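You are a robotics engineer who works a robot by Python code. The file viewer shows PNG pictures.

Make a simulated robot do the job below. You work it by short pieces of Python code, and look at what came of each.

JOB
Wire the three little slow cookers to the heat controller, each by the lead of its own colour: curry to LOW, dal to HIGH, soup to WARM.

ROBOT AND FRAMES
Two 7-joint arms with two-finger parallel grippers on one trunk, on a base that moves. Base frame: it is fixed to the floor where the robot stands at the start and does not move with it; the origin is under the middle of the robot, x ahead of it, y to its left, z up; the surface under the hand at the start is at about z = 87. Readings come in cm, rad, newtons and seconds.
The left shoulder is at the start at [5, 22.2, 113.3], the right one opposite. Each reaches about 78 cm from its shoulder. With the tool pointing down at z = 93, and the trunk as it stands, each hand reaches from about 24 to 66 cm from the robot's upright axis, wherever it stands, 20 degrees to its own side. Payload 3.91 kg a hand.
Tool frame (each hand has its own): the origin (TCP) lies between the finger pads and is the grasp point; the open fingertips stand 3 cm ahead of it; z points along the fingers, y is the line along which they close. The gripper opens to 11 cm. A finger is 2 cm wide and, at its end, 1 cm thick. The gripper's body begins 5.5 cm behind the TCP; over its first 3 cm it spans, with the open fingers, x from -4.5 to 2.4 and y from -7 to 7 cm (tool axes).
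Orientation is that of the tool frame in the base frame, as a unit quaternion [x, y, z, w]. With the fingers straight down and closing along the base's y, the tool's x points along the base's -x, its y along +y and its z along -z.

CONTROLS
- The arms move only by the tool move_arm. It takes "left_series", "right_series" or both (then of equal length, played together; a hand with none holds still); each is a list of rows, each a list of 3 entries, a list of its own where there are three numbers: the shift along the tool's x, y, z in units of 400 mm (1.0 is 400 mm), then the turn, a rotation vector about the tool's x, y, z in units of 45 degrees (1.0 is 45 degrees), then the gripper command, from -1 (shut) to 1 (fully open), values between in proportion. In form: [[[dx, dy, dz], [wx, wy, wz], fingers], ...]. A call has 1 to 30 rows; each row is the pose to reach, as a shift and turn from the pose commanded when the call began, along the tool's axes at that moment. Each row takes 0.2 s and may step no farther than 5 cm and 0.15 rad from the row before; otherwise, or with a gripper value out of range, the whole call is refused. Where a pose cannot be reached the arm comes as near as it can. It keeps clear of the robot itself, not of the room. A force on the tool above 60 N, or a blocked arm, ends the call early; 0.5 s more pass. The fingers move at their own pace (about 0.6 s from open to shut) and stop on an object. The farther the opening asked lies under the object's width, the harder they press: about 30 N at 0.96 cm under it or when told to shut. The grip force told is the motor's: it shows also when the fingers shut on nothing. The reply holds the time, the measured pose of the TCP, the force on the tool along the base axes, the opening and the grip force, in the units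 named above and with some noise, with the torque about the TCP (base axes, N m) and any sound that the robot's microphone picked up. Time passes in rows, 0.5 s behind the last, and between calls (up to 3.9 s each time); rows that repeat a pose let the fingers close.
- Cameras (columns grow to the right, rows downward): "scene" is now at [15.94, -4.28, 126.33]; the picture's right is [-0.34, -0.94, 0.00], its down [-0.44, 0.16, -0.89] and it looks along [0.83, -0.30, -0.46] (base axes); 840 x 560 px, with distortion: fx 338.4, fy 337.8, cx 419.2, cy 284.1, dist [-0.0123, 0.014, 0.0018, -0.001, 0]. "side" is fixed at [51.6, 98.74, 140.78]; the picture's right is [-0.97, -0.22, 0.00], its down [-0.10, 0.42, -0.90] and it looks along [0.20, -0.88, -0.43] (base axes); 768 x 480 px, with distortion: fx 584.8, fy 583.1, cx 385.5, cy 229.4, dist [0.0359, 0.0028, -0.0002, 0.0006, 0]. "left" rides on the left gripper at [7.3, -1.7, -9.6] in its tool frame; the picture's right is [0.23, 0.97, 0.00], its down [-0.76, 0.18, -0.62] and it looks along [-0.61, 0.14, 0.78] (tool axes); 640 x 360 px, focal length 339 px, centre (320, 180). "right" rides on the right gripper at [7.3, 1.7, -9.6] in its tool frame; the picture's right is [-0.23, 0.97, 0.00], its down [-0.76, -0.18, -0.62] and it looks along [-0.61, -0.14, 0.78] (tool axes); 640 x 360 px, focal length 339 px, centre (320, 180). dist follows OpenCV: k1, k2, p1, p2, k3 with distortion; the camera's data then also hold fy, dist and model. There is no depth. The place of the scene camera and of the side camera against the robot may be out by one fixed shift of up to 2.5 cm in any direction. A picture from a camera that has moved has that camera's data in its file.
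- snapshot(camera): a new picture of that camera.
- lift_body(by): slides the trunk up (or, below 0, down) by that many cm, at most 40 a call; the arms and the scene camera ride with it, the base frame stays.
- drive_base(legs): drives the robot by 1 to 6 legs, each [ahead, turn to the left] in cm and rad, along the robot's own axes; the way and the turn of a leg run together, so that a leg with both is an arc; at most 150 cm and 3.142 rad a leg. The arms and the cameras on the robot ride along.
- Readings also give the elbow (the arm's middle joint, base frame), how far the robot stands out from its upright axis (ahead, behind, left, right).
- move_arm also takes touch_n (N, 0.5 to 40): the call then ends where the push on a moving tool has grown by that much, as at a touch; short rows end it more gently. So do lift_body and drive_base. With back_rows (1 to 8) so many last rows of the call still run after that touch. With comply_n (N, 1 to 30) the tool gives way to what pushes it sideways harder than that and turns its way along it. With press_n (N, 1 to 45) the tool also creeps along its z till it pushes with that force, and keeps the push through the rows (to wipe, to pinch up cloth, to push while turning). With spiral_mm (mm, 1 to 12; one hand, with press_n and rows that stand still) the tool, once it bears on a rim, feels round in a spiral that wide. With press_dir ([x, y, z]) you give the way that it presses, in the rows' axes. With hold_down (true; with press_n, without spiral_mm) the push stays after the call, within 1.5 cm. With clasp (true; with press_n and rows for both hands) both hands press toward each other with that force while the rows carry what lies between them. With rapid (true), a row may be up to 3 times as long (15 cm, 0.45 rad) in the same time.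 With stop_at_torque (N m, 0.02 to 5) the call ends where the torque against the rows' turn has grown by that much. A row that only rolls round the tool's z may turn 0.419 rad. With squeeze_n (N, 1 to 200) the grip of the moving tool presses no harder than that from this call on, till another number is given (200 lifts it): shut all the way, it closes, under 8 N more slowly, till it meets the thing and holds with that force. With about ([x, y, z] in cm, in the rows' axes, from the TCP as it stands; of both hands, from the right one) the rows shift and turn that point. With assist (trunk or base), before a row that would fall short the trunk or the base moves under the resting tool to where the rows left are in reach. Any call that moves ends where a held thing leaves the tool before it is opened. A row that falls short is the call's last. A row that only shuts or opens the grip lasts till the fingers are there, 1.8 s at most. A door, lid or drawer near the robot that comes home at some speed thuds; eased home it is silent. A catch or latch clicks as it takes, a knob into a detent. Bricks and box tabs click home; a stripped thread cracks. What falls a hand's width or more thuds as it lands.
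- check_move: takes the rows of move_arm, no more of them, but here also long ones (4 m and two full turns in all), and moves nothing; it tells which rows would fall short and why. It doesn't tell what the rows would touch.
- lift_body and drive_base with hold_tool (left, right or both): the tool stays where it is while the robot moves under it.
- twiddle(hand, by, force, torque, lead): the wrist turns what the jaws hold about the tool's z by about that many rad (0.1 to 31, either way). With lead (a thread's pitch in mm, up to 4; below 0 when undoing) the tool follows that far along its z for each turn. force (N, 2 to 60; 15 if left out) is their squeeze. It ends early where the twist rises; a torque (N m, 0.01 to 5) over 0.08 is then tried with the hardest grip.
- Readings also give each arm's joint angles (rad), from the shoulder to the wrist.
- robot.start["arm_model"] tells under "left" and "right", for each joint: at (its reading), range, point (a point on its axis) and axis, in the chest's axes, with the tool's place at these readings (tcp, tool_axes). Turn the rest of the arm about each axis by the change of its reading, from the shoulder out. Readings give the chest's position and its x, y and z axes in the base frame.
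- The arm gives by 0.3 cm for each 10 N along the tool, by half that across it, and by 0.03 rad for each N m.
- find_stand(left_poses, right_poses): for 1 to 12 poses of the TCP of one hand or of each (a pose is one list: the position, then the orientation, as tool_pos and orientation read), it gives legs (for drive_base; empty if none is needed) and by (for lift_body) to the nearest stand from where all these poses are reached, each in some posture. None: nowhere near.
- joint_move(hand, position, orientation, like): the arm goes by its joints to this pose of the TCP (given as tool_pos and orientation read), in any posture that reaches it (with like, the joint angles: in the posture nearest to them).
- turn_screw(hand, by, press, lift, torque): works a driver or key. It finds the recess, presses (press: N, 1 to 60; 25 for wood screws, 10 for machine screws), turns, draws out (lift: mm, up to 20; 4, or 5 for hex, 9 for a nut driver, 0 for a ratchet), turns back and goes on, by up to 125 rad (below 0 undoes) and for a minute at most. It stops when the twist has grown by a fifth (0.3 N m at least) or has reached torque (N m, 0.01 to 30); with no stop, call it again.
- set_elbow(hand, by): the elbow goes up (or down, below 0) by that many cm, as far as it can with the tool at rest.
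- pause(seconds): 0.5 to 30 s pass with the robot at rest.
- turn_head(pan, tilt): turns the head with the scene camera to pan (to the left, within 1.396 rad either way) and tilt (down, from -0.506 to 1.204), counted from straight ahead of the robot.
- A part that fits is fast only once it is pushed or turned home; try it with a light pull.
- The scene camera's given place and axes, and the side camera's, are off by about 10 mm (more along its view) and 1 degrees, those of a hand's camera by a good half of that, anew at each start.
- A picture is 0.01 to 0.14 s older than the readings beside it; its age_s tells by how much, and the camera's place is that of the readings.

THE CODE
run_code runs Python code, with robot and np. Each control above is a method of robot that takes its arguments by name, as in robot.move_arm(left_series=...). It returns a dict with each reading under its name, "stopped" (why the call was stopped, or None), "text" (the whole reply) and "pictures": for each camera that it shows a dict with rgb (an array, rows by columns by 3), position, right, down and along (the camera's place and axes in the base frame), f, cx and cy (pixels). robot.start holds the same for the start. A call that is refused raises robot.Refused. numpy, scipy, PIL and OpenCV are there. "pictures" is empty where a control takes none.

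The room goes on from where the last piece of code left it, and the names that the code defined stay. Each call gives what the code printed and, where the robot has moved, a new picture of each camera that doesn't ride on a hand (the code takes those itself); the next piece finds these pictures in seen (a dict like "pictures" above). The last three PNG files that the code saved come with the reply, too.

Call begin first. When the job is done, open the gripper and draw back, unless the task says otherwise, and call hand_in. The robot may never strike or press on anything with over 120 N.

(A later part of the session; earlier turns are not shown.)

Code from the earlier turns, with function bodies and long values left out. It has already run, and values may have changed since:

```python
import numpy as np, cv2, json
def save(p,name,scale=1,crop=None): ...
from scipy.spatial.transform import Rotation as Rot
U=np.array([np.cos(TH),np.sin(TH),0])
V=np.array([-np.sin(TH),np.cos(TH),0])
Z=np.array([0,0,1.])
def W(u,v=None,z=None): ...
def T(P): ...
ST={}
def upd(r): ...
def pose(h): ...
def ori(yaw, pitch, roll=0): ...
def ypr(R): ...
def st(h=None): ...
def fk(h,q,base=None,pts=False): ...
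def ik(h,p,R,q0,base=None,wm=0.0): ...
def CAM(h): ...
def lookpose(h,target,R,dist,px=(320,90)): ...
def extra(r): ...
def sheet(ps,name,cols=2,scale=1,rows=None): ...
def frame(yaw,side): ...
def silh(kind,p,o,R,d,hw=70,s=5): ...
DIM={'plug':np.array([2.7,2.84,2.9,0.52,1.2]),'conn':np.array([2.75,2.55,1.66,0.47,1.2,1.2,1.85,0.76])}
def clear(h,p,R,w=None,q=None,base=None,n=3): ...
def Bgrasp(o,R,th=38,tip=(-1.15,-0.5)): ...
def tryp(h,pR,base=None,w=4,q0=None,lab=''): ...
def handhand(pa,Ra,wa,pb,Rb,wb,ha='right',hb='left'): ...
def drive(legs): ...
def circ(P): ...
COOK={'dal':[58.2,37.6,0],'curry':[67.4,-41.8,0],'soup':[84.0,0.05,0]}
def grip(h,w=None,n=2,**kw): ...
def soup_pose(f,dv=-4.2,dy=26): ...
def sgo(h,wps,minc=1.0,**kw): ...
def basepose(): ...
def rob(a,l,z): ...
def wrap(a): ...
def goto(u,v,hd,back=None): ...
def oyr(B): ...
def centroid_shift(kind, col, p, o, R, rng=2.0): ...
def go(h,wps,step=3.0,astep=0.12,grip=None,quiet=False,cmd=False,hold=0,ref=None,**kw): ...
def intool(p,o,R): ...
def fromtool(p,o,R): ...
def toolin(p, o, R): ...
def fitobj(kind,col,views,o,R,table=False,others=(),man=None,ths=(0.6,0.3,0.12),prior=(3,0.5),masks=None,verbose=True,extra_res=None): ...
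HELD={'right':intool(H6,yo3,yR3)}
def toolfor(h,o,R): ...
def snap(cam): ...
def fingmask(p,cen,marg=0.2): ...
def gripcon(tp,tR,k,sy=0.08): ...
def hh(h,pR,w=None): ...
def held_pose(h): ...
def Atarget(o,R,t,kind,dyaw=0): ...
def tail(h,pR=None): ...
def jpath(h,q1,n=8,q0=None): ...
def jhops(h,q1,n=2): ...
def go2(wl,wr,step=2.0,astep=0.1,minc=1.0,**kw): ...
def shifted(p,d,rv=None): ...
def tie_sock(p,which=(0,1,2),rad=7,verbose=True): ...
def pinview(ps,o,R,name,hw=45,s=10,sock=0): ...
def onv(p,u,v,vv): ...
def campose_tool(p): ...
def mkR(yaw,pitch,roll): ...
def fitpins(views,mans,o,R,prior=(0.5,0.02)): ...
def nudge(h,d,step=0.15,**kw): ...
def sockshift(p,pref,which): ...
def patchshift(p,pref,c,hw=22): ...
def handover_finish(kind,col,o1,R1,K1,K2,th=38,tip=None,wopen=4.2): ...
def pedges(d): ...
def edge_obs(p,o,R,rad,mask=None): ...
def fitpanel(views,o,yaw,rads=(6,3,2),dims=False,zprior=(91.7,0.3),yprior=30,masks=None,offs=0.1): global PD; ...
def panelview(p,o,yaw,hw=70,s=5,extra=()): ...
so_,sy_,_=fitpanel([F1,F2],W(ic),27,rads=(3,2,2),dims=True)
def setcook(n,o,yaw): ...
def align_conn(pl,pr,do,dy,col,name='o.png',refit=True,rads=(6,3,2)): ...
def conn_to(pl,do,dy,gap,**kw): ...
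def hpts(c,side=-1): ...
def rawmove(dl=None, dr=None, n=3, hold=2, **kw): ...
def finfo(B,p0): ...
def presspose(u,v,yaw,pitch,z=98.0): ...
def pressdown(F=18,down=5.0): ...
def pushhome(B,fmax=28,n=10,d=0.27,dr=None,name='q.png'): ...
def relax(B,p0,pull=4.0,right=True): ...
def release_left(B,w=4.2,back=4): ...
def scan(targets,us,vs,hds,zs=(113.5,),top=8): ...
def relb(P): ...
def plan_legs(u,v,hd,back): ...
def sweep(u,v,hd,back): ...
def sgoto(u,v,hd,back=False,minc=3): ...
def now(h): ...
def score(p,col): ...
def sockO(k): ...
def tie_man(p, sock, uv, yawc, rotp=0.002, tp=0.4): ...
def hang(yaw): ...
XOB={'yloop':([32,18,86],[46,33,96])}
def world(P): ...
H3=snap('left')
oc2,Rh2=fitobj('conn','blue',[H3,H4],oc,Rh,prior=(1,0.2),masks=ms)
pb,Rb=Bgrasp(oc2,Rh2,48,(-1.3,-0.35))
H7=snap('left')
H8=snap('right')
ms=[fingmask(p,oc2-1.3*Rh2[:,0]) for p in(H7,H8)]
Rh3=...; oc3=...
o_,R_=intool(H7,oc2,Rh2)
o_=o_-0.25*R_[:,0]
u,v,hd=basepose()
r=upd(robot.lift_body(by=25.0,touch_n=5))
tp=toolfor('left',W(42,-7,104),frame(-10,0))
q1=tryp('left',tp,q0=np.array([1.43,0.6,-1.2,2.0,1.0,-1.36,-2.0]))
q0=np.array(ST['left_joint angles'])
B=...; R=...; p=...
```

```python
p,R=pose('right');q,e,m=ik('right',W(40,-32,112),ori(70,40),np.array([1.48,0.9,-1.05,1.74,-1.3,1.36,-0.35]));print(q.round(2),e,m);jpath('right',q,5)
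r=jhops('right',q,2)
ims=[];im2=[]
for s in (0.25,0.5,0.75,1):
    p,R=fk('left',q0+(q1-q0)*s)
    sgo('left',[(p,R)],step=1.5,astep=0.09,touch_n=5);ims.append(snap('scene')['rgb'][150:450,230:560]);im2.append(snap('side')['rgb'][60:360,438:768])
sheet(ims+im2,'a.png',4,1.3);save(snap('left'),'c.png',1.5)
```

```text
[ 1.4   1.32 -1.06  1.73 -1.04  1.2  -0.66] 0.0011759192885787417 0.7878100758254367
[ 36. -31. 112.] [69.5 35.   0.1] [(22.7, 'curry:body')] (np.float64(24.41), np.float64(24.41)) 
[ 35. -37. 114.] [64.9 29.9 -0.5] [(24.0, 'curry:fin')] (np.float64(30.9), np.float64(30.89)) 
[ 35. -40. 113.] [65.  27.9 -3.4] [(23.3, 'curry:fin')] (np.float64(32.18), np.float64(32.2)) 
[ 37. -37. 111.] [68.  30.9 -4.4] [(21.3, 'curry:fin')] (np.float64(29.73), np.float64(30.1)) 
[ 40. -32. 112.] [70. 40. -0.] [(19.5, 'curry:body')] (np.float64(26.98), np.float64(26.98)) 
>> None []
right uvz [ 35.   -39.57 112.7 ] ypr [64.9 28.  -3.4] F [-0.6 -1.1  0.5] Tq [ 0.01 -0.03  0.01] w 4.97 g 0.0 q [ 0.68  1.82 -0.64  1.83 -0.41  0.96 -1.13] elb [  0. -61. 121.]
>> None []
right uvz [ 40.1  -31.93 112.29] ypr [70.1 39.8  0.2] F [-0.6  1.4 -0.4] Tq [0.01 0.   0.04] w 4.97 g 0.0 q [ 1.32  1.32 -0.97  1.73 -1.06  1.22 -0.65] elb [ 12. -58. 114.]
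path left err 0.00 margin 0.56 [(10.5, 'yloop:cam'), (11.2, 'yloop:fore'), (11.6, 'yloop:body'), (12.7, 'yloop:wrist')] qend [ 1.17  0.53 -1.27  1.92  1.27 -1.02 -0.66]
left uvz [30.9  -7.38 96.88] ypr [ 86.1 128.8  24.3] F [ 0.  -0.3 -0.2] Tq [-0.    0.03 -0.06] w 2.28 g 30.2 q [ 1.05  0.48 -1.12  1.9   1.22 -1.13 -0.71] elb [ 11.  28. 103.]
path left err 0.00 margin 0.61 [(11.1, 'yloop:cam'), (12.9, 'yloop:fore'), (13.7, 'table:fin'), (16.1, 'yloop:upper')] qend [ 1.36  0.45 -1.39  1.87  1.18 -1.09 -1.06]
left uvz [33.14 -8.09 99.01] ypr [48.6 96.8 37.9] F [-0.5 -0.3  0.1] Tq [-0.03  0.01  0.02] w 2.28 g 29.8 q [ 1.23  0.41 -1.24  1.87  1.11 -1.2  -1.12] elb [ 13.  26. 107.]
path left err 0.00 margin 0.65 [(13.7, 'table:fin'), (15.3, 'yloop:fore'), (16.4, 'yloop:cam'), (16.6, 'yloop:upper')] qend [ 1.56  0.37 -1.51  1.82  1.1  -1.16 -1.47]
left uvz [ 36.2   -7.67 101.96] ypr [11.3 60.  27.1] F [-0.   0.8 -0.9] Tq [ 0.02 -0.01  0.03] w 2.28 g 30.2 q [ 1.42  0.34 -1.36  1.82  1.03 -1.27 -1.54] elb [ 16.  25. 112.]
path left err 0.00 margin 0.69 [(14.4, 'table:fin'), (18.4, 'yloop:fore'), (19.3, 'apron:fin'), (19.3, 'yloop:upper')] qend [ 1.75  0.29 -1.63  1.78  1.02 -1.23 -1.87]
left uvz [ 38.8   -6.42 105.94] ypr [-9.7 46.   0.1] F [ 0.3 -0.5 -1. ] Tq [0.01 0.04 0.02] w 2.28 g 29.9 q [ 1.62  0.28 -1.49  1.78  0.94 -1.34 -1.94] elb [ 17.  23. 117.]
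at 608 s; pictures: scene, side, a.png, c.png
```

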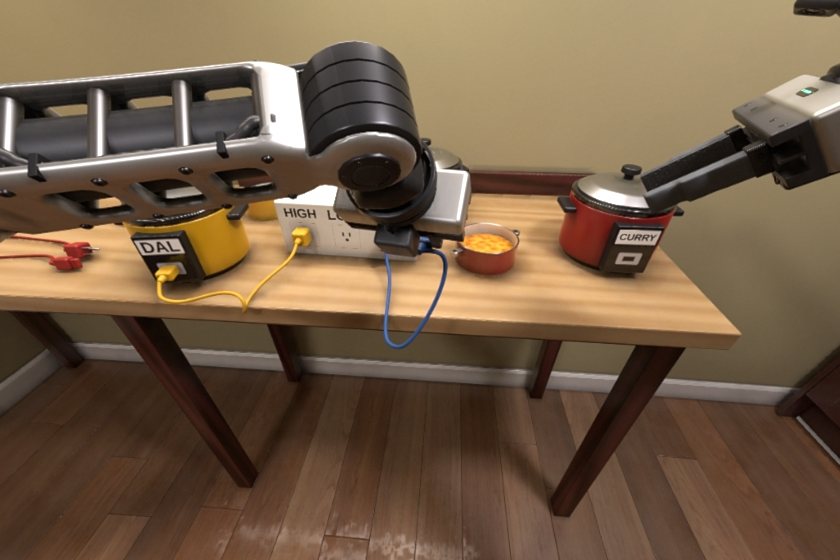

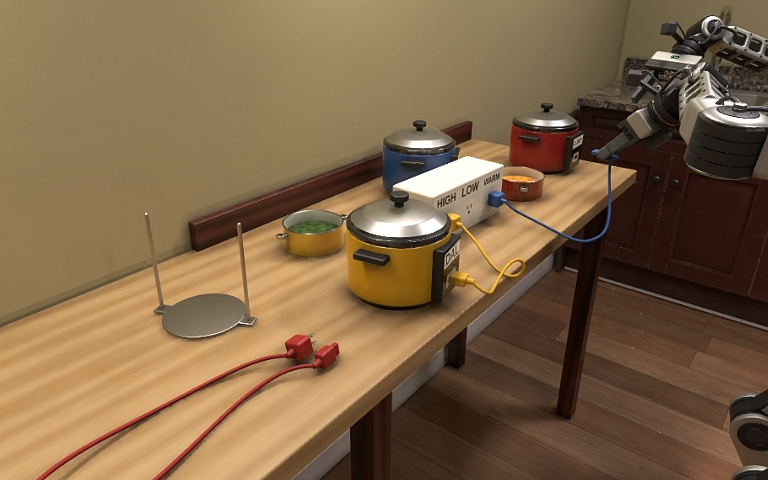

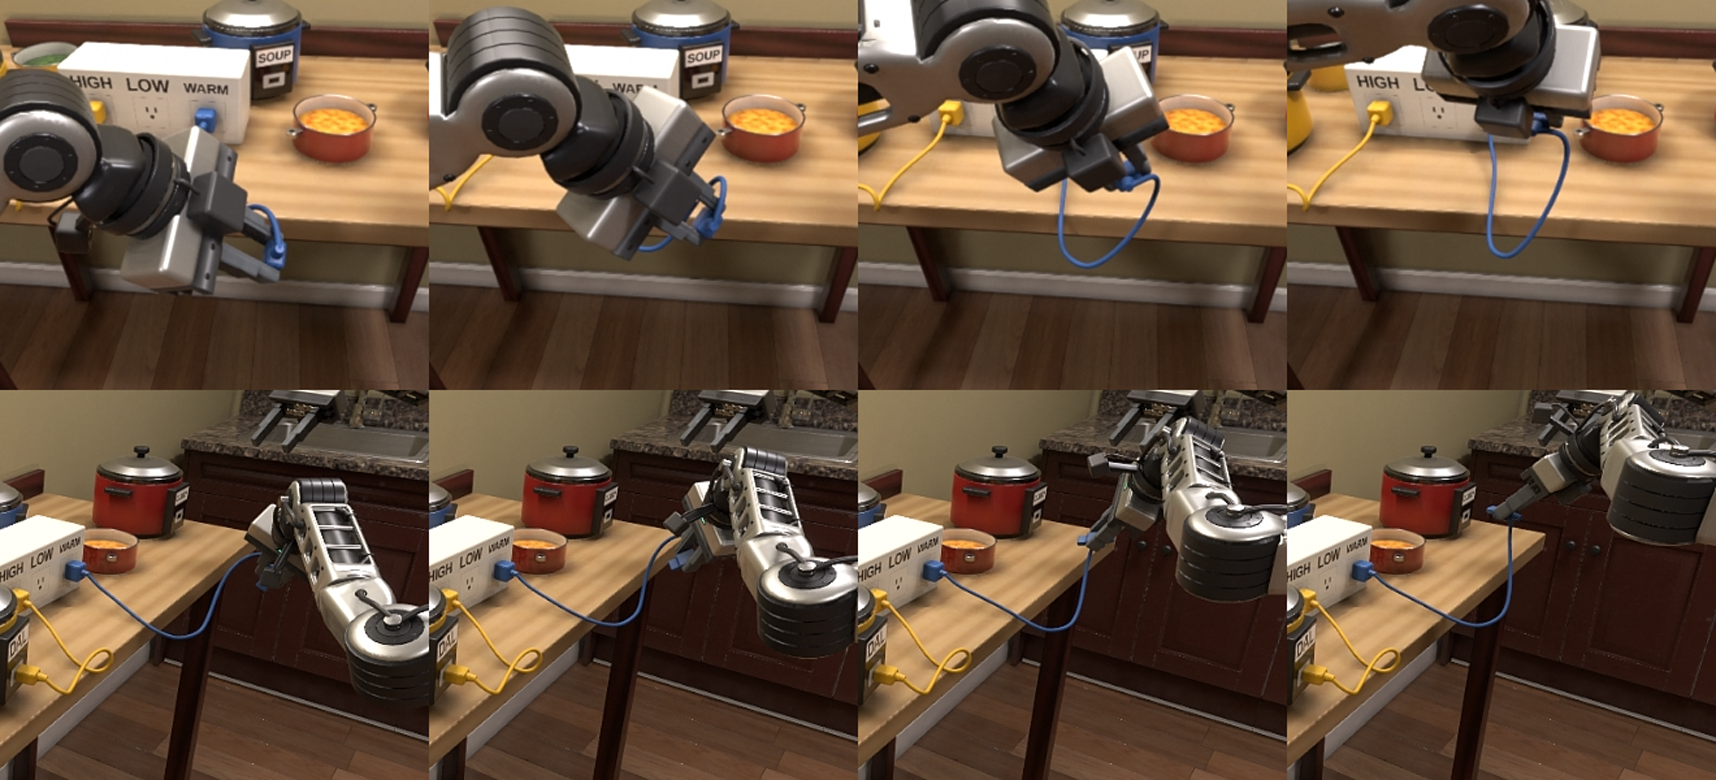

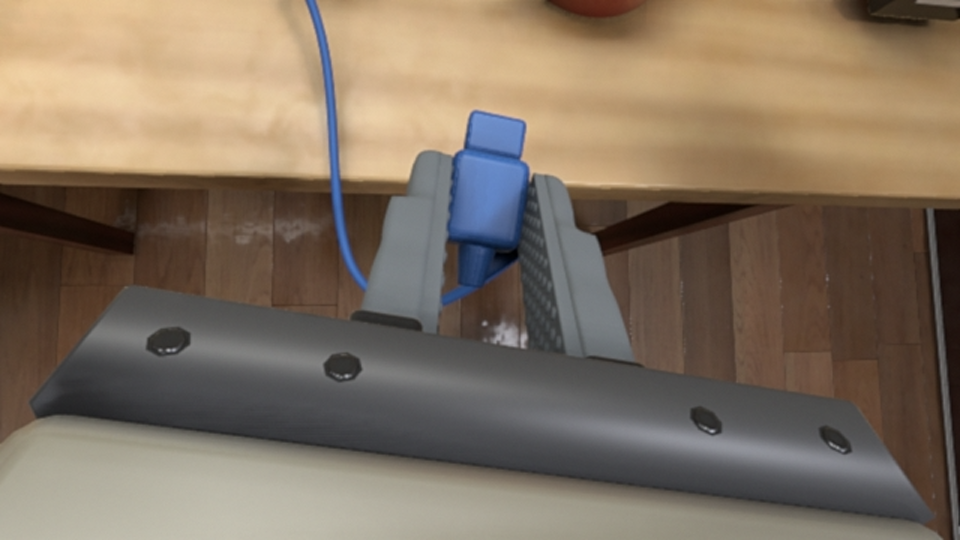

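```python
XOB.pop('apron',None)
Bs=frame(sy_,0)
tI=toolfor('left',so_,Bs);tB=toolfor('left',so_-4*Bs[:,0]+6*Z,Bs)
cs=COOK['soup'];print(cs)
hp=so_+9.8*Bs[:,0]-9.6*Bs[:,1];print('handle',T(hp))
for yaw,pit,dist,px in [(100,17,26,(380,55)),(105,20,26,(380,55)),(100,25,26,(380,60)),(95,25,26,(380,60)),(90,25,26,(380,60)),(100,30,24,(360,60))]:
    pR=lookpose('right',so_,ori(yaw,pit),dist,px);print(yaw,pit,T(pR[0]).round(1),clear('right',*pR,7),handhand(*pR,7,*tI,2.3,'right','left'),handhand(*pR,7,*toolfor('left',so_-2.5*Bs[:,0],Bs),2.3,'right','left'))
for yaw,pit in [(90,55),(70,55),(100,60),(80,45)]:
    pR=presspose(*T(hp)[:2],yaw,pit,z=97.6);print(yaw,pit,clear('right',*pR,0.3,n=4),handhand(*pR,0.3,*tI,2.3,'right','left'))
```

```text
[np.float64(83.02617192860278), np.float64(-3.5492903492812884), np.float64(27.31825142869101)]
handle [ 87.88  -11.864  91.753]
100 17 [ 73.2 -22.1  97.5] [(-3.0, 'curry:body'), (-3.0, 'curry:wrist'), (2.6, 'curry:fin')] (np.float64(0.65), np.float64(0.6)) (np.float64(0.61), np.float64(0.6))
105 20 [ 74.4 -21.8  98.2] [(-2.0, 'curry:body'), (-0.4, 'curry:wrist'), (2.6, 'curry:fin')] (np.float64(1.45), np.float64(1.24)) (np.float64(1.51), np.float64(1.24))
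100 25 [ 73.  -20.9  99.6] [(-0.7, 'curry:body'), (0.5, 'curry:wrist'), (4.6, 'curry:fin')] (np.float64(0.13), np.float64(-0.48)) (np.float64(-0.02), np.float64(-0.48))
95 25 [ 71.9 -20.7  99.6] [(-0.3, 'curry:wrist'), (0.2, 'curry:body'), (5.0, 'rbowl:fin')] (np.float64(-0.15), np.float64(-1.45)) (np.float64(-0.06), np.float64(-0.92))
90 25 [ 70.8 -20.4  99.6] [(-1.2, 'curry:wrist'), (0.5, 'curry:body'), (5.0, 'rbowl:fin')] (np.float64(0.32), np.float64(-1.78)) (np.float64(-0.26), np.float64(-1.37))
100 30 [ 74.2 -18.9  99. ] [(1.3, 'curry:body'), (2.5, 'curry:wrist'), (4.2, 'rbowl:fin')] (np.float64(-0.27), np.float64(-1.37)) (np.float64(-0.48), np.float64(-0.84))
90 55 [(-0.7, 'soup:fin'), (5.1, 'wall:body'), (6.4, 'soup:body'), (7.1, 'wall:wrist')] (np.float64(12.89), np.float64(8.86))
70 55 [(-0.9, 'soup:fin'), (4.8, 'soup:body'), (6.5, 'wall:body'), (8.4, 'wall:cam')] (np.float64(9.96), np.float64(6.05))
100 60 [(-0.4, 'soup:fin'), (3.1, 'wall:body'), (5.2, 'wall:wrist'), (6.5, 'soup:body')] (np.float64(13.05), np.float64(9.95))
80 45 [(-0.9, 'soup:fin'), (6.0, 'wall:body'), (6.1, 'soup:body'), (8.5, 'wall:cam')] (np.float64(11.27), np.float64(7.21))
at 608 s; pictures: none, as the robot has not moved
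```

```python
rng=np.random.default_rng(1);res=[]
tP=toolfor('left',so_-2.6*Bs[:,0],Bs);tP2=toolfor('left',so_-0.6*Bs[:,0],Bs)
for i in range(2500):
    yaw,pit,roll,dist=rng.uniform(60,125),rng.uniform(5,45),rng.uniform(-30,30),rng.uniform(24,42);px=(rng.uniform(150,520),rng.uniform(45,75))
    pR=lookpose('right',so_-0.8*Bs[:,0],ori(yaw,pit,roll),dist,px);c=pR[0]+pR[1]@CAM('right')[0];d=Bs.T@(so_-c);d/=np.linalg.norm(d)
    az=np.degrees(np.arctan2(d[0],d[1]));el=np.degrees(np.arcsin(-d[2]))
    if not 14<az<35: continue
    cl=clear('right',*pR,7,n=1)[0][0]
    if cl<2: continue
    g=min(min(handhand(*pR,7,*t,2.3,'right','left')) for t in(tP,tP2))
    if g<1.5: continue
    res.append((dist/np.cos(np.radians(el))**2,round(yaw),round(pit),round(roll),round(dist),np.round(px),round(az),round(el),cl,g,pR))
res.sort(key=lambda a:a[0])
for r_ in res[:10]: print(r_[:-1],T(r_[-1][0]).round(1))
```

```text
(np.float64(43.0409027810759), 123, 26, -28, 25, array([383.,  68.]), 17, 41, 3.1, np.float64(3.78)) [ 77.  -20.8  97.4]
(np.float64(45.65225768927555), 114, 24, -26, 27, array([340.,  50.]), 15, 40, 2.3, np.float64(5.04)) [ 78.5 -22.3  98.6]
(np.float64(52.27565082493485), 66, 39, 7, 26, array([197.,  69.]), 17, 45, 2.2, np.float64(1.8)) [ 77.  -22.   98.7]
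(np.float64(52.49541206026658), 114, 25, -20, 29, array([346.,  59.]), 14, 42, 2.3, np.float64(5.18)) [ 78.1 -23.  100.4]
(np.float64(55.93955859223707), 112, 33, -19, 24, array([355.,  49.]), 20, 49, 2.0, np.float64(1.77)) [ 76.2 -20.   98.8]
(np.float64(57.0560890913978), 106, 25, -28, 30, array([293.,  61.]), 15, 44, 3.2, np.float64(5.51)) [ 79.8 -22.7 101.8]
(np.float64(60.70687413047705), 64, 40, 9, 30, array([208.,  63.]), 20, 45, 2.4, np.float64(3.46)) [ 76.  -24.9 101.7]
(np.float64(62.45310919340679), 81, 29, 26, 32, array([329.,  71.]), 21, 44, 2.1, np.float64(1.73)) [ 73.4 -24.3 104.5]
(np.float64(63.741976039257246), 78, 30, 22, 37, array([279.,  68.]), 18, 41, 2.5, np.float64(7.76)) [ 76.2 -29.6 105.8]
(np.float64(63.750710996188225), 102, 17, 21, 37, array([402.,  65.]), 17, 40, 2.1, np.float64(7.94)) [ 74.1 -29.5 107.2]
at 608 s; pictures: none, as the robot has not moved
```

```python
scS=lookpose('right',so_-0.8*Bs[:,0],ori(66,38,8),28,(205,65));print(T(scS[0]),clear('right',*scS,7),handhand(*scS,7,*tP,2.3,'right','left'),clear('right',*scS,4),handhand(*scS,4,*tP,2.3,'right','left'))
prS=presspose(87.8,-12.0,72,55,z=97.6)
qL=np.array([1.2,0.4,-1.5,1.9,0.4,-1.4,-1.8]);qR=np.array([1.5,0.5,-1.2,1.3,-1.4,1.3,-0.45])
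scan([('left',tI,2.3,qL),('left',tB,2.3,qL),('right',scS,5,qR),('right',prS,0,qR)],[16,20,23],[-34,-28,-22],[10,20,30],zs=(115,))
```

```text
[ 76.464 -23.788 100.034] [(1.9, 'curry:wrist'), (2.0, 'curry:body'), (6.3, 'curry:fin')] (np.float64(3.13), np.float64(3.14)) [(1.9, 'curry:wrist'), (2.0, 'curry:body'), (5.9, 'curry:fin')] (np.float64(4.62), np.float64(4.33))
(np.float64(0.25), 1.3, (23, -22, 30, 115))
(np.float64(0.19), 1.2, (20, -22, 30, 115))
(np.float64(0.35), 0.8, (20, -28, 30, 115))
(np.float64(0.42), 0.8, (23, -28, 30, 115))
(np.float64(0.24), 0.7, (16, -28, 30, 115))
(np.float64(0.42), 0.7, (23, -22, 20, 115))
(np.float64(0.08), 1.0, (16, -22, 30, 115))
(np.float64(0.36), 0.6, (20, -34, 30, 115))
at 608 s; pictures: none, as the robot has not moved
```

```python
bS=(20,-27,25,117)
res=[]
for i in range(3000):
    yaw,pit,roll,dist=rng.uniform(55,115),rng.uniform(15,50),rng.uniform(-30,30),rng.uniform(24,38);px=(rng.uniform(130,480),rng.uniform(45,75))
    pR=lookpose('right',so_-0.8*Bs[:,0],ori(yaw,pit,roll),dist,px);c=pR[0]+pR[1]@CAM('right')[0];d=Bs.T@(so_-c);d/=np.linalg.norm(d)
    az=np.degrees(np.arctan2(d[0],d[1]));el=np.degrees(np.arcsin(-d[2]))
    if not 13<az<35 or el>50: continue
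    cl=clear('right',*pR,6,n=1)[0][0]
    if cl<2.2: continue
    g=min(min(handhand(*pR,6,*t,2.3,'right','left')) for t in(tP,tP2))
    if g<2: continue
    q,e,m=ik('right',*pR,qR,bS)
    if e>0.2 or m<0.2: continue
    c2=clear('right',*pR,6,q,bS,1)[0]
    if c2[0]<2.2: continue
    res.append((round(dist/np.cos(np.radians(el))**2),round(yaw),round(pit),round(roll),round(dist),np.round(px),round(az),round(el),c2,g,round(m,2),pR))
res.sort(key=lambda a:a[0])
for r_ in res[:8]: print(r_[:-1],T(r_[-1][0]).round(1))
tryp('left',tI,bS,2.3,qL);tryp('left',tB,bS,2.3,qL);tryp('right',prS,bS,0.3,qR)
```

```text
(58, 77, 39, 25, 30, array([255.,  58.]), 15, 44, (2.5, 'curry:body'), np.float64(3.34), np.float64(0.69)) [ 75.8 -24.6 102.2]
(62, 58, 39, 3, 30, array([187.,  71.]), 23, 46, (2.3, 'curry:body'), np.float64(4.32), np.float64(0.53)) [ 76.1 -25.3 101.8]
(62, 73, 39, 10, 32, array([214.,  55.]), 14, 44, (3.3, 'curry:body'), np.float64(5.76), np.float64(0.74)) [ 78.  -26.  102.5]
(63, 114, 18, 21, 31, array([449.,  71.]), 13, 45, (2.5, 'curry:fore'), np.float64(3.32), np.float64(0.78)) [ 73.4 -24.2 105.2]
(63, 69, 50, 30, 33, array([204.,  49.]), 15, 44, (2.3, 'curry:body'), np.float64(5.83), np.float64(0.64)) [ 75.8 -27.2 103.6]
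(64, 86, 30, 13, 35, array([285.,  47.]), 16, 42, (2.3, 'curry:body'), np.float64(7.65), np.float64(0.82)) [ 76.9 -28.7 104.8]
(64, 109, 16, 26, 37, array([444.,  50.]), 15, 41, (3.1, 'curry:body'), np.float64(8.29), np.float64(0.79)) [ 73.5 -29.4 107.8]
(66, 77, 33, 10, 35, array([261.,  46.]), 21, 43, (2.4, 'curry:body'), np.float64(6.95), np.float64(0.65)) [ 75.7 -28.7 105. ]
 left [72.  -9.2 93.4] [27.2 46.1  0. ] q [ 1.35  0.04 -1.62  1.4   0.59 -1.4  -1.62] err 0.00 m 0.44 elb [ 42.   7. 110.] [(0.3, 'soup:fin'), (0.8, 'ctrl:body'), (1.7, 'rbowl:body')]
 left [ 68.4 -11.1  99.4] [27.2 46.1  0. ] q [ 1.6   0.05 -1.73  1.61  0.83 -1.47 -1.45] err 0.00 m 0.46 elb [ 42.   8. 118.] [(4.2, 'ctrl:fin'), (4.4, 'soup:fin'), (4.8, 'rbowl:fin')]
 right [ 87.3 -13.6 100.6] [72. 55.  0.] q [ 1.47  0.48 -1.38  0.92 -1.47  1.07 -0.45] err 0.00 m 0.89 elb [ 64. -45. 115.] [(-0.9, 'soup:fin'), (3.2, 'curry:fore'), (3.5, 'curry:upper')]
at 608 s; pictures: none, as the robot has not moved
```

```python
scS=lookpose('right',so_-0.8*Bs[:,0],ori(73,39,10),31.5,(214,55))
p,R=pose('right');sgo('right',[(p+7*Z,R)],step=3)
u0,v0,h0=basepose();hd=np.degrees(np.arctan2(-27-v0,20-u0));dd=np.hypot(20-u0,-27-v0);print(hd,dd)
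pL=pose('left');q=np.array(ST['left_joint angles']);z=ST['chest position'][2]
q=tryp('left',pL,(u0,v0,hd,z),2.3,q)
dirv=np.cos(np.radians(hd))*U+np.sin(np.radians(hd))*V
pL2=(pL[0]+15*dirv,pL[1]);print(np.linalg.norm(tail('left',pL2)-W(57.5,1.35,92)))
for h_ in (hd,0,25): q=tryp('left',pL2,(20,-27,h_,z),2.3,q)
for h_ in (hd,-10,10,25):
    b=(20,-27,h_,z);qq=np.array(ST['right_joint angles']);print(clear('right',*fk('right',qq,b),None,qq,b,1),T(fk('right',qq,b)[0]).round(0))
sweep(20,-27,25,False)
```

```text
path right err 0.00 margin 0.68 [(20.6, 'curry:body'), (20.9, 'curry:fin'), (24.3, 'table:fin'), (26.5, 'rbowl:fin')] qend [ 1.73  1.26 -1.23  1.62 -0.99  1.32 -0.59]
right uvz [ 39.97 -31.89 119.19] ypr [70.1 39.8  0.2] F [ 0.1  0.2 -0.2] Tq [-0.    0.01 -0.01] w 4.97 g 0.0 q [ 1.48  1.22 -0.9   1.63 -1.09  1.41 -0.53] elb [ 14. -57. 115.]
-26.09480060450111 35.611884296344456
 left [ 38.8  -6.4 106. ] [-9.9 46.1  0.3] q [ 1.74  1.18 -1.59  2.36  0.96 -1.53 -1.68] err 0.00 m 0.16 elb [ 26.  25. 118.] [(16.2, 'yloop:fore'), (16.2, 'yloop:upper'), (16.7, 'table:fin')]
19.730495336418056
 left [ 52.3 -13.  106. ] [-9.9 46.1  0.3] q [ 2.51  1.34 -1.86  2.49  1.66 -1.71 -1.75] err 13.37 m 0.02 elb [ 52.  14. 122.] [(11.4, 'ctrl:fin'), (11.9, 'rbowl:fin'), (16.0, 'table:fin')]
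 left [ 52.3 -13.  106. ] [-9.9 46.1  0.3] q [ 2.24  0.78 -1.91  2.49  1.28 -1.28 -1.53] err 5.59 m 0.02 elb [ 43.  15. 129.] [(11.4, 'ctrl:fin'), (11.9, 'rbowl:fin'), (16.0, 'table:fin')]
 left [ 52.3 -13.  106. ] [-9.9 46.1  0.3] q [ 1.87  0.49 -1.65  2.39  1.03 -1.25 -1.68] err 0.00 m 0.12 elb [ 34.  17. 124.] [(11.4, 'ctrl:fin'), (11.9, 'rbowl:fin'), (16.0, 'table:fin')]
[(30.8, 'curry:fin')] [ 49. -74. 119.]
[(20.4, 'curry:fin')] [ 61. -64. 119.]
[(11.4, 'curry:fin')] [ 72. -48. 119.]
[(14.0, 'curry:body')] [ 75. -34. 119.]
sweep [(-0.6, 'left curry:fin'), (2.7, 'left curry:body'), (6.2, 'left soup:fin')] legs 5.9
at 609 s; pictures: scene, side
```

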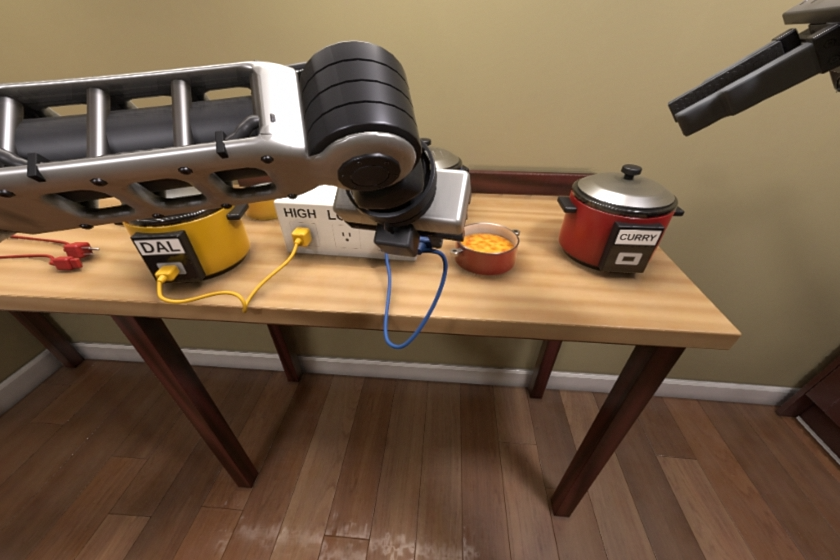

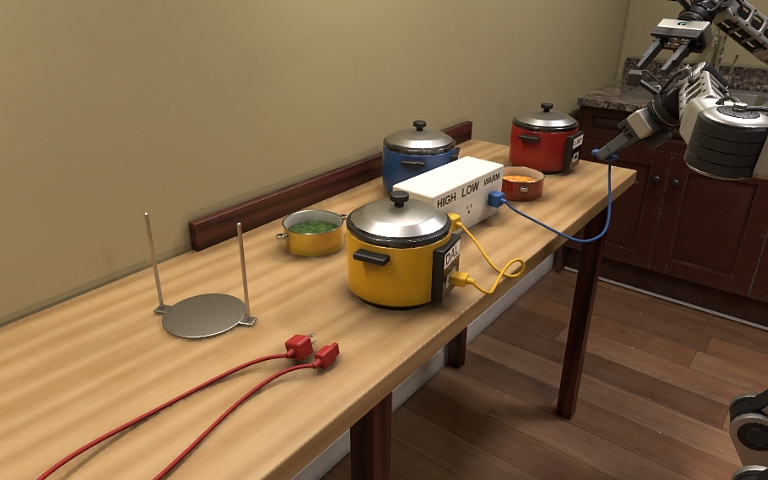

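```python
scan([('left',tI,2.3,qL),('left',tB,2.3,qL),('right',scS,5,qR),('right',prS,0,qR)],[20,22],[-25,-22,-19],[15,20,25],zs=(117,),top=10)
bt=(21.5,-23,20);hd=np.degrees(np.arctan2(bt[1]-v0,bt[0]-u0));dd=np.hypot(bt[0]-u0,bt[1]-v0);print(hd,dd)
q=np.array(ST['left_joint angles'])
pA=(W(44,-8,107),ori(-55,46));pB=(W(57,-8,108),ori(-65,46))
q=tryp('left',pA,(u0,v0,h0,z),2.3,q);q=tryp('left',pA,(u0,v0,hd,z),2.3,q)
for h_ in (hd,0,20): q=tryp('left',pB,(*bt[:2],h_,z),2.3,q)
```

```text
(np.float64(0.45), 3.4, (22, -22, 15, 117))
(np.float64(0.41), 3.3, (22, -19, 15, 117))
(np.float64(0.4), 3.4, (20, -22, 20, 117))
(np.float64(0.5), 3.2, (22, -25, 20, 117))
(np.float64(0.39), 3.1, (20, -25, 25, 117))
(np.float64(0.42), 3.1, (22, -22, 20, 117))
(np.float64(0.42), 3.0, (22, -25, 25, 117))
(np.float64(0.36), 3.4, (20, -25, 20, 117))
(np.float64(0.36), 3.3, (20, -19, 15, 117))
(np.float64(0.35), 3.4, (22, -25, 15, 117))
-19.206925317133884 35.455445917943436
 left [ 44.  -8. 107.] [-55.  46.   0.] q [ 1.72  0.33 -1.62  1.5   1.57 -0.8  -2.98] err 3.49 m 0.02 elb [ 16.  24. 120.] [(16.3, 'ctrl:fin'), (17.0, 'table:fin'), (18.2, 'ctrl:body')]
 left [ 44.  -8. 107.] [-55.  46.   0.] q [ 1.54  1.12 -1.36  1.91  1.48 -0.99 -2.94] err 0.00 m 0.06 elb [ 23.  28. 116.] [(15.2, 'yloop:fore'), (15.2, 'yloop:upper'), (16.3, 'ctrl:fin')]
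 left [ 57.  -8. 108.] [-65.  46.   0.] q [ 2.95  1.83 -2.35  2.49  1.84 -1.42 -2.98] err 4.42 m 0.02 elb [ 43.  24. 109.] [(6.6, 'yloop:fore'), (6.6, 'yloop:upper'), (8.5, 'dal:fore')]
 left [ 57.  -8. 108.] [-65.  46.   0.] q [ 0.86  0.96 -0.42  2.41  1.57 -1.47 -2.98] err 2.82 m 0.02 elb [ 41.  23. 105.] [(2.9, 'yloop:fore'), (2.9, 'yloop:upper'), (8.6, 'ctrl:fin')]
 left [ 57.  -8. 108.] [-65.  46.   0.] q [ 1.55  0.72 -1.3   2.21  1.57 -1.04 -2.98] err 5.26 m 0.02 elb [ 35.  25. 115.] [(8.6, 'ctrl:fin'), (10.8, 'ctrl:body'), (13.0, 'yloop:fore')]
at 609 s; pictures: none, as the robot has not moved
```

```python
q=np.array(ST['left_joint angles'])
pA=(W(37,-1,111),ori(-10,60))
q=tryp('left',pA,(u0,v0,h0,z),2.3,q);q=tryp('left',pA,(u0,v0,hd,z),2.3,q)
dirv=np.cos(np.radians(hd))*U+np.sin(np.radians(hd))*V
for k in (35.4,30,25):
  pB=(pA[0]+k*dirv,pA[1]);q_=q
  for h_ in (hd,0,20): q_=tryp('left',pB,(*bt[:2],h_,z),2.3,q_)
```

```text
left [ 37.  -1. 111.] [-10.  60.   0.] q [ 1.9   0.4  -1.59  1.69  1.46 -1.34 -2.16] err 0.00 m 0.66 elb [ 14.  26. 125.] [(20.7, 'yloop:body'), (20.7, 'yloop:fin'), (22.0, 'table:fin')]
 left [ 37.  -1. 111.] [-10.  60.   0.] q [ 2.    1.13 -1.61  2.17  1.43 -1.57 -1.95] err 0.00 m 0.35 elb [ 21.  28. 122.] [(20.7, 'yloop:body'), (20.7, 'yloop:fin'), (21.2, 'yloop:fore')]
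 left [ 70.4 -12.6 111. ] [-10.  60.   0.] q [ 2.    1.13 -1.61  2.17  1.43 -1.57 -1.95] err 0.00 m 0.34 elb [ 55.  17. 122.] [(8.8, 'soup:fin'), (12.0, 'ctrl:fin'), (15.3, 'soup:body')]
 left [ 70.4 -12.6 111. ] [-10.  60.   0.] q [ 1.94  0.64 -1.62  1.87  1.45 -1.39 -2.06] err 0.00 m 0.61 elb [ 50.  15. 125.] [(8.8, 'soup:fin'), (12.0, 'ctrl:fin'), (15.3, 'soup:body')]
 left [ 70.4 -12.6 111. ] [-10.  60.   0.] q [ 1.88  0.17 -1.56  1.51  1.48 -1.3  -2.27] err 0.00 m 0.57 elb [ 44.  12. 125.] [(8.8, 'soup:fin'), (12.0, 'ctrl:fin'), (15.3, 'soup:body')]
 left [ 65.3 -10.9 111. ] [-10.  60.   0.] q [ 2.04  1.23 -1.56  2.36  1.5  -1.63 -1.87] err 0.00 m 0.15 elb [ 53.  19. 121.] [(11.1, 'ctrl:fin'), (11.2, 'soup:fin'), (15.4, 'rbowl:fin')]
 left [ 65.3 -10.9 111. ] [-10.  60.   0.] q [ 1.99  0.76 -1.62  2.09  1.48 -1.43 -1.96] err 0.00 m 0.42 elb [ 47.  18. 125.] [(11.1, 'ctrl:fin'), (11.2, 'soup:fin'), (15.4, 'rbowl:fin')]
 left [ 65.3 -10.9 111. ] [-10.  60.   0.] q [ 1.93  0.31 -1.57  1.77  1.49 -1.31 -2.15] err 0.00 m 0.70 elb [ 42.  16. 126.] [(11.1, 'ctrl:fin'), (11.2, 'soup:fin'), (15.4, 'rbowl:fin')]
 left [ 60.6  -9.2 111. ] [-10.  60.   0.] q [ 2.17  1.3  -1.59  2.49  1.61 -1.67 -1.81] err 0.64 m 0.02 elb [ 50.  20. 121.] [(10.4, 'ctrl:fin'), (14.3, 'soup:fin'), (15.5, 'rbowl:fin')]
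 left [ 60.6  -9.2 111. ] [-10.  60.   0.] q [ 2.04  0.86 -1.6   2.27  1.52 -1.46 -1.88] err 0.00 m 0.24 elb [ 45.  21. 125.] [(10.4, 'ctrl:fin'), (14.3, 'soup:fin'), (15.5, 'rbowl:fin')]
 left [ 60.6  -9.2 111. ] [-10.  60.   0.] q [ 1.97  0.44 -1.57  1.98  1.51 -1.32 -2.07] err 0.00 m 0.53 elb [ 39.  19. 126.] [(10.4, 'ctrl:fin'), (14.3, 'soup:fin'), (15.5, 'rbowl:fin')]
at 609 s; pictures: none, as the robot has not moved
```

```python
def driveh(legs,hold='left'):
    r=upd(robot.drive_base(legs=[[float(a),float(b)] for a,b in legs],hold_tool=hold));e=extra(r)
    if e or r['stopped']: print('>>',r['stopped'],e)
    return r
sgo('left',[(W(38,1.5,111),ori(-10,60))],step=2)
r=driveh([[0,np.radians(hd-basepose()[2])]]);st();assert not r['stopped']
r=drive([[18,0]]);st();upd(robot.turn_head(pan=0.5,tilt=0.7));save(snap('left'),'c.png',1.5)
```

```text
path left err 0.00 margin 0.67 [(17.7, 'table:fin'), (18.8, 'yloop:body'), (18.8, 'yloop:fin'), (20.7, 'ctrl:fin')] qend [ 1.89  0.46 -1.59  1.69  1.46 -1.33 -2.22]
left uvz [ 37.91   1.62 110.99] ypr [-10.1  60.1  -0.3] F [-0.5 -0.8  0. ] Tq [ 0.01 -0.   -0.02] w 2.28 g 30.2 q [ 1.72  0.43 -1.37  1.68  1.33 -1.5  -2.26] elb [ 14.  27. 120.]
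left uvz [ 37.9    1.83 110.83] ypr [-9.6 60.  -0.5] F [-0.5 -0.2 -1.1] Tq [ 0.02 -0.02 -0.01] w 2.28 g 29.7 q [ 1.71  1.18 -1.28  2.16  1.37 -1.66 -2.06] elb [ 21.  30. 118.]
right uvz [ 23.71 -54.31 119.21] ypr [40.8 39.9 -0.2] F [ 0.6 -0.2  0.2] Tq [-0.01 -0.04  0.02] w 4.97 g 0.0 q [ 1.47  1.22 -0.9   1.63 -1.09  1.41 -0.52] elb [-11. -64. 115.]
base uv [-11.9 -11. ] hd -18.3 chest z 115.58 out [51.7, 29.3, 55.6, 56.0] t 615.1
left uvz [ 54.36  -3.63 110.87] ypr [-9.7 60.  -0.4] F [-0.2  0.9  0.7] Tq [ 0.    0.02 -0.01] w 2.28 g 29.9 q [ 1.71  1.18 -1.28  2.16  1.37 -1.66 -2.06] elb [ 37.  24. 118.]
right uvz [ 40.21 -59.87 119.32] ypr [40.8 39.9 -0.2] F [-0.1  0.4 -0.4] Tq [-0.02  0.    0.03] w 4.97 g 0.1 q [ 1.47  1.22 -0.9   1.63 -1.09  1.41 -0.52] elb [  5. -69. 116.]
base uv [  4.8 -16.9] hd -18.3 chest z 115.57 out [51.7, 29.3, 55.6, 56.0] t 616.9
at 618 s; pictures: scene, side, c.png
```

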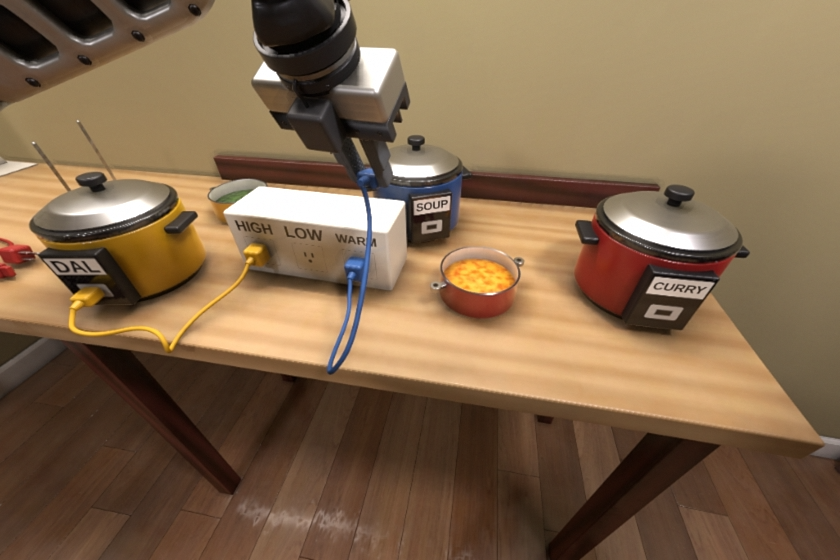

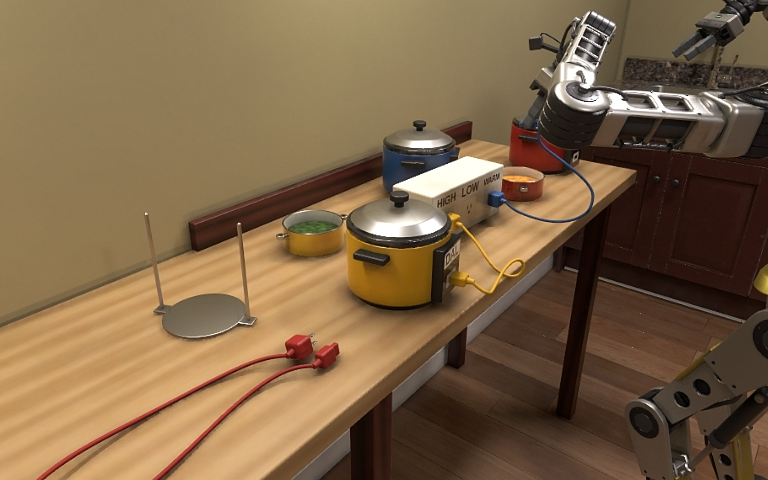

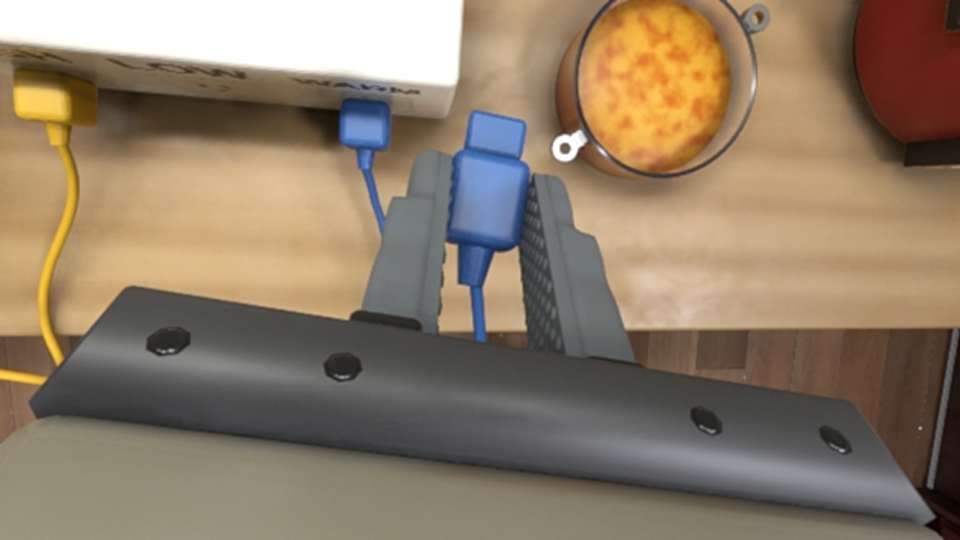

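```python
r=drive([[13,0]]);assert not r['stopped']
r=driveh([[4.5,0],[0,np.radians(20-basepose()[2])]]);assert not r['stopped']
upd(robot.turn_head(pan=-0.05,tilt=0.7));st();now('left');now('right')
robot.pause(seconds=0.5);L=snap('left');save(L,'c.png',1.5)
```

```text
left uvz [ 66.31  -7.29 110.88] ypr [-9.4 60.2 -0.4] F [-0.8  0.4  0.3] Tq [-0.01  0.02  0.  ] w 2.28 g 29.7 q [ 1.72  0.33 -1.35  1.72  1.35 -1.48 -2.28] elb [ 42.  17. 120.]
right uvz [ 75.91 -33.29 119.26] ypr [80.  39.8 -0. ] F [-0.   0.8 -0.8] Tq [ 0.    0.   -0.01] w 4.97 g 0.1 q [ 1.46  1.21 -0.87  1.63 -1.1   1.42 -0.52] elb [ 55. -63. 115.]
base uv [ 21.3 -22.3] hd 20.8 chest z 115.31 out [51.6, 29.3, 36.0, 56.0] t 629.1
left clear now [(9.8, 'ctrl:fin'), (9.9, 'soup:fin'), (15.4, 'ctrl:body'), (15.5, 'rbowl:fin')]
right clear now [(13.9, 'curry:body'), (14.8, 'curry:fin'), (15.2, 'curry:upper'), (15.3, 'curry:fore')]
at 630 s; pictures: scene, side, c.png
```

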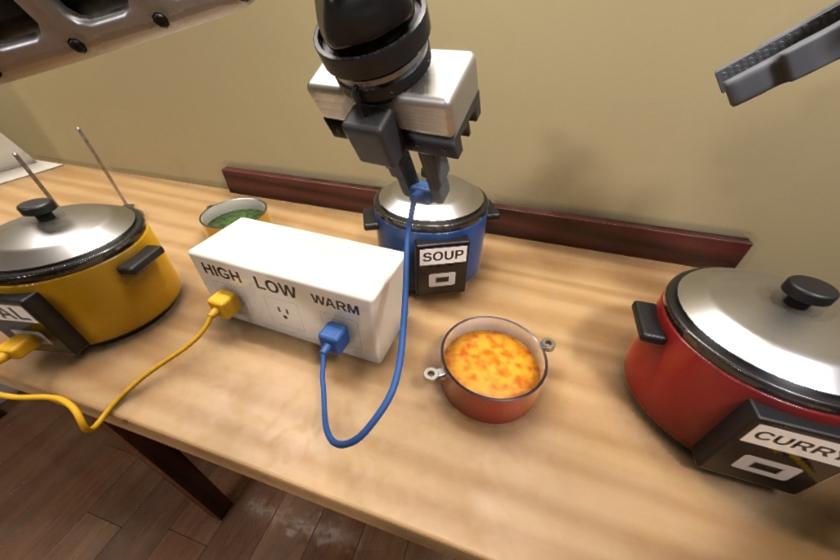

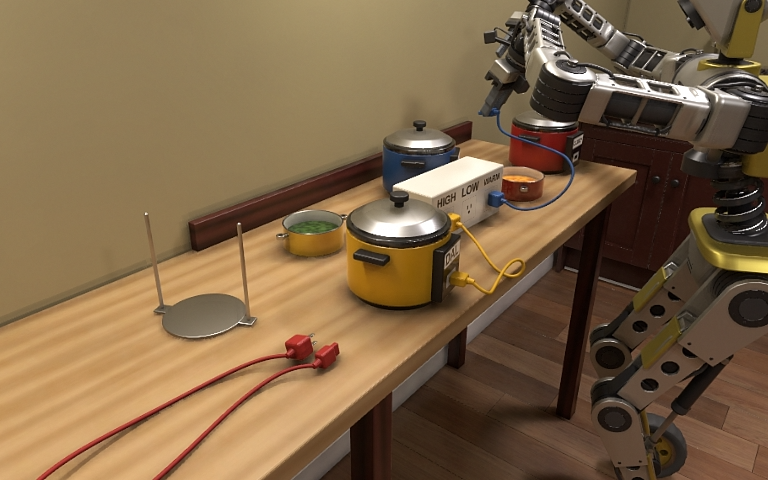

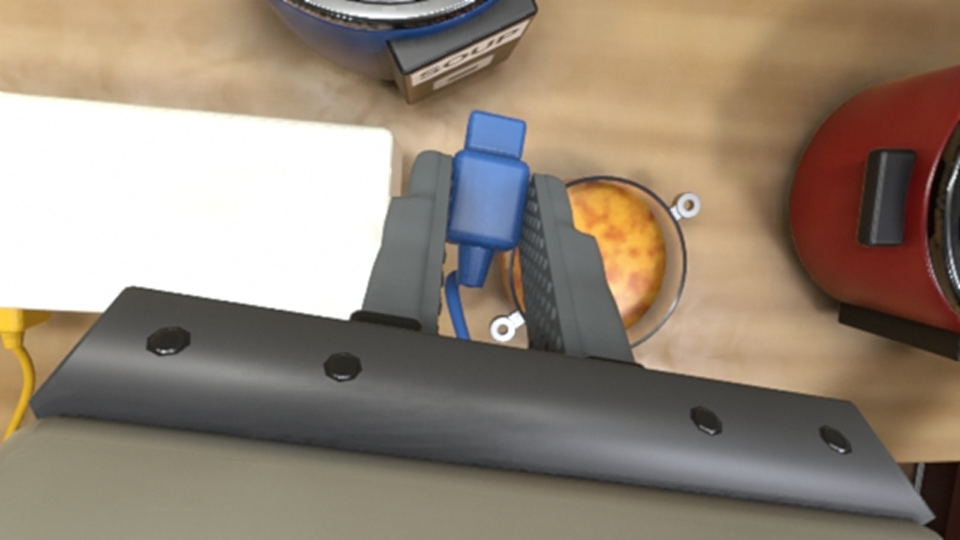

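```python
sgo('left',[toolfor('left',so_-4.5*Bs[:,0]+0.8*Bs[:,1]+10*Z,Bs)],step=1.5)
hi=(scS[0]+5*Z-1*V,scS[1]);print(hh('right',hi));sgo('right',[hi],step=2)
robot.pause(seconds=0.5);A1=snap('left');A2=snap('right');S=snap('scene');sheet([A1,A2],'c.png',1,1.5);now('right')
```

```text
path left err 0.00 margin 0.43 [(5.0, 'ctrl:fin'), (5.9, 'soup:fin'), (7.9, 'ctrl:body'), (8.4, 'rbowl:fin')] qend [ 1.88  0.03 -1.81  1.72  1.1  -1.49 -1.28]
left uvz [ 67.65 -10.39 103.36] ypr [27.  45.8  0.2] F [-0.2 -0.4 -0.6] Tq [-0.03 -0.01  0.02] w 2.28 g 30.0 q [ 1.64  0.06 -1.59  1.71  0.88 -1.69 -1.42] elb [ 46.  11. 117.]
(np.float64(8.94), np.float64(8.94))
path right err 0.00 margin 0.73 [(6.5, 'curry:body'), (7.4, 'curry:fore'), (8.6, 'curry:wrist'), (9.9, 'curry:fin')] qend [ 1.32  1.2  -1.12  1.78 -1.28  0.97 -0.25]
right uvz [ 77.78 -26.99 107.49] ypr [66.9 39.3 -7.7] F [-0.5 -0.1  0.3] Tq [ 0.01  0.   -0.02] w 4.97 g 0.0 q [ 1.23  1.18 -1.    1.78 -1.32  1.01 -0.24] elb [ 55. -62. 112.]
right clear now [(6.5, 'curry:body'), (7.1, 'curry:fore'), (8.5, 'curry:wrist'), (9.9, 'curry:fin')]
at 634 s; pictures: scene, side, c.png
```

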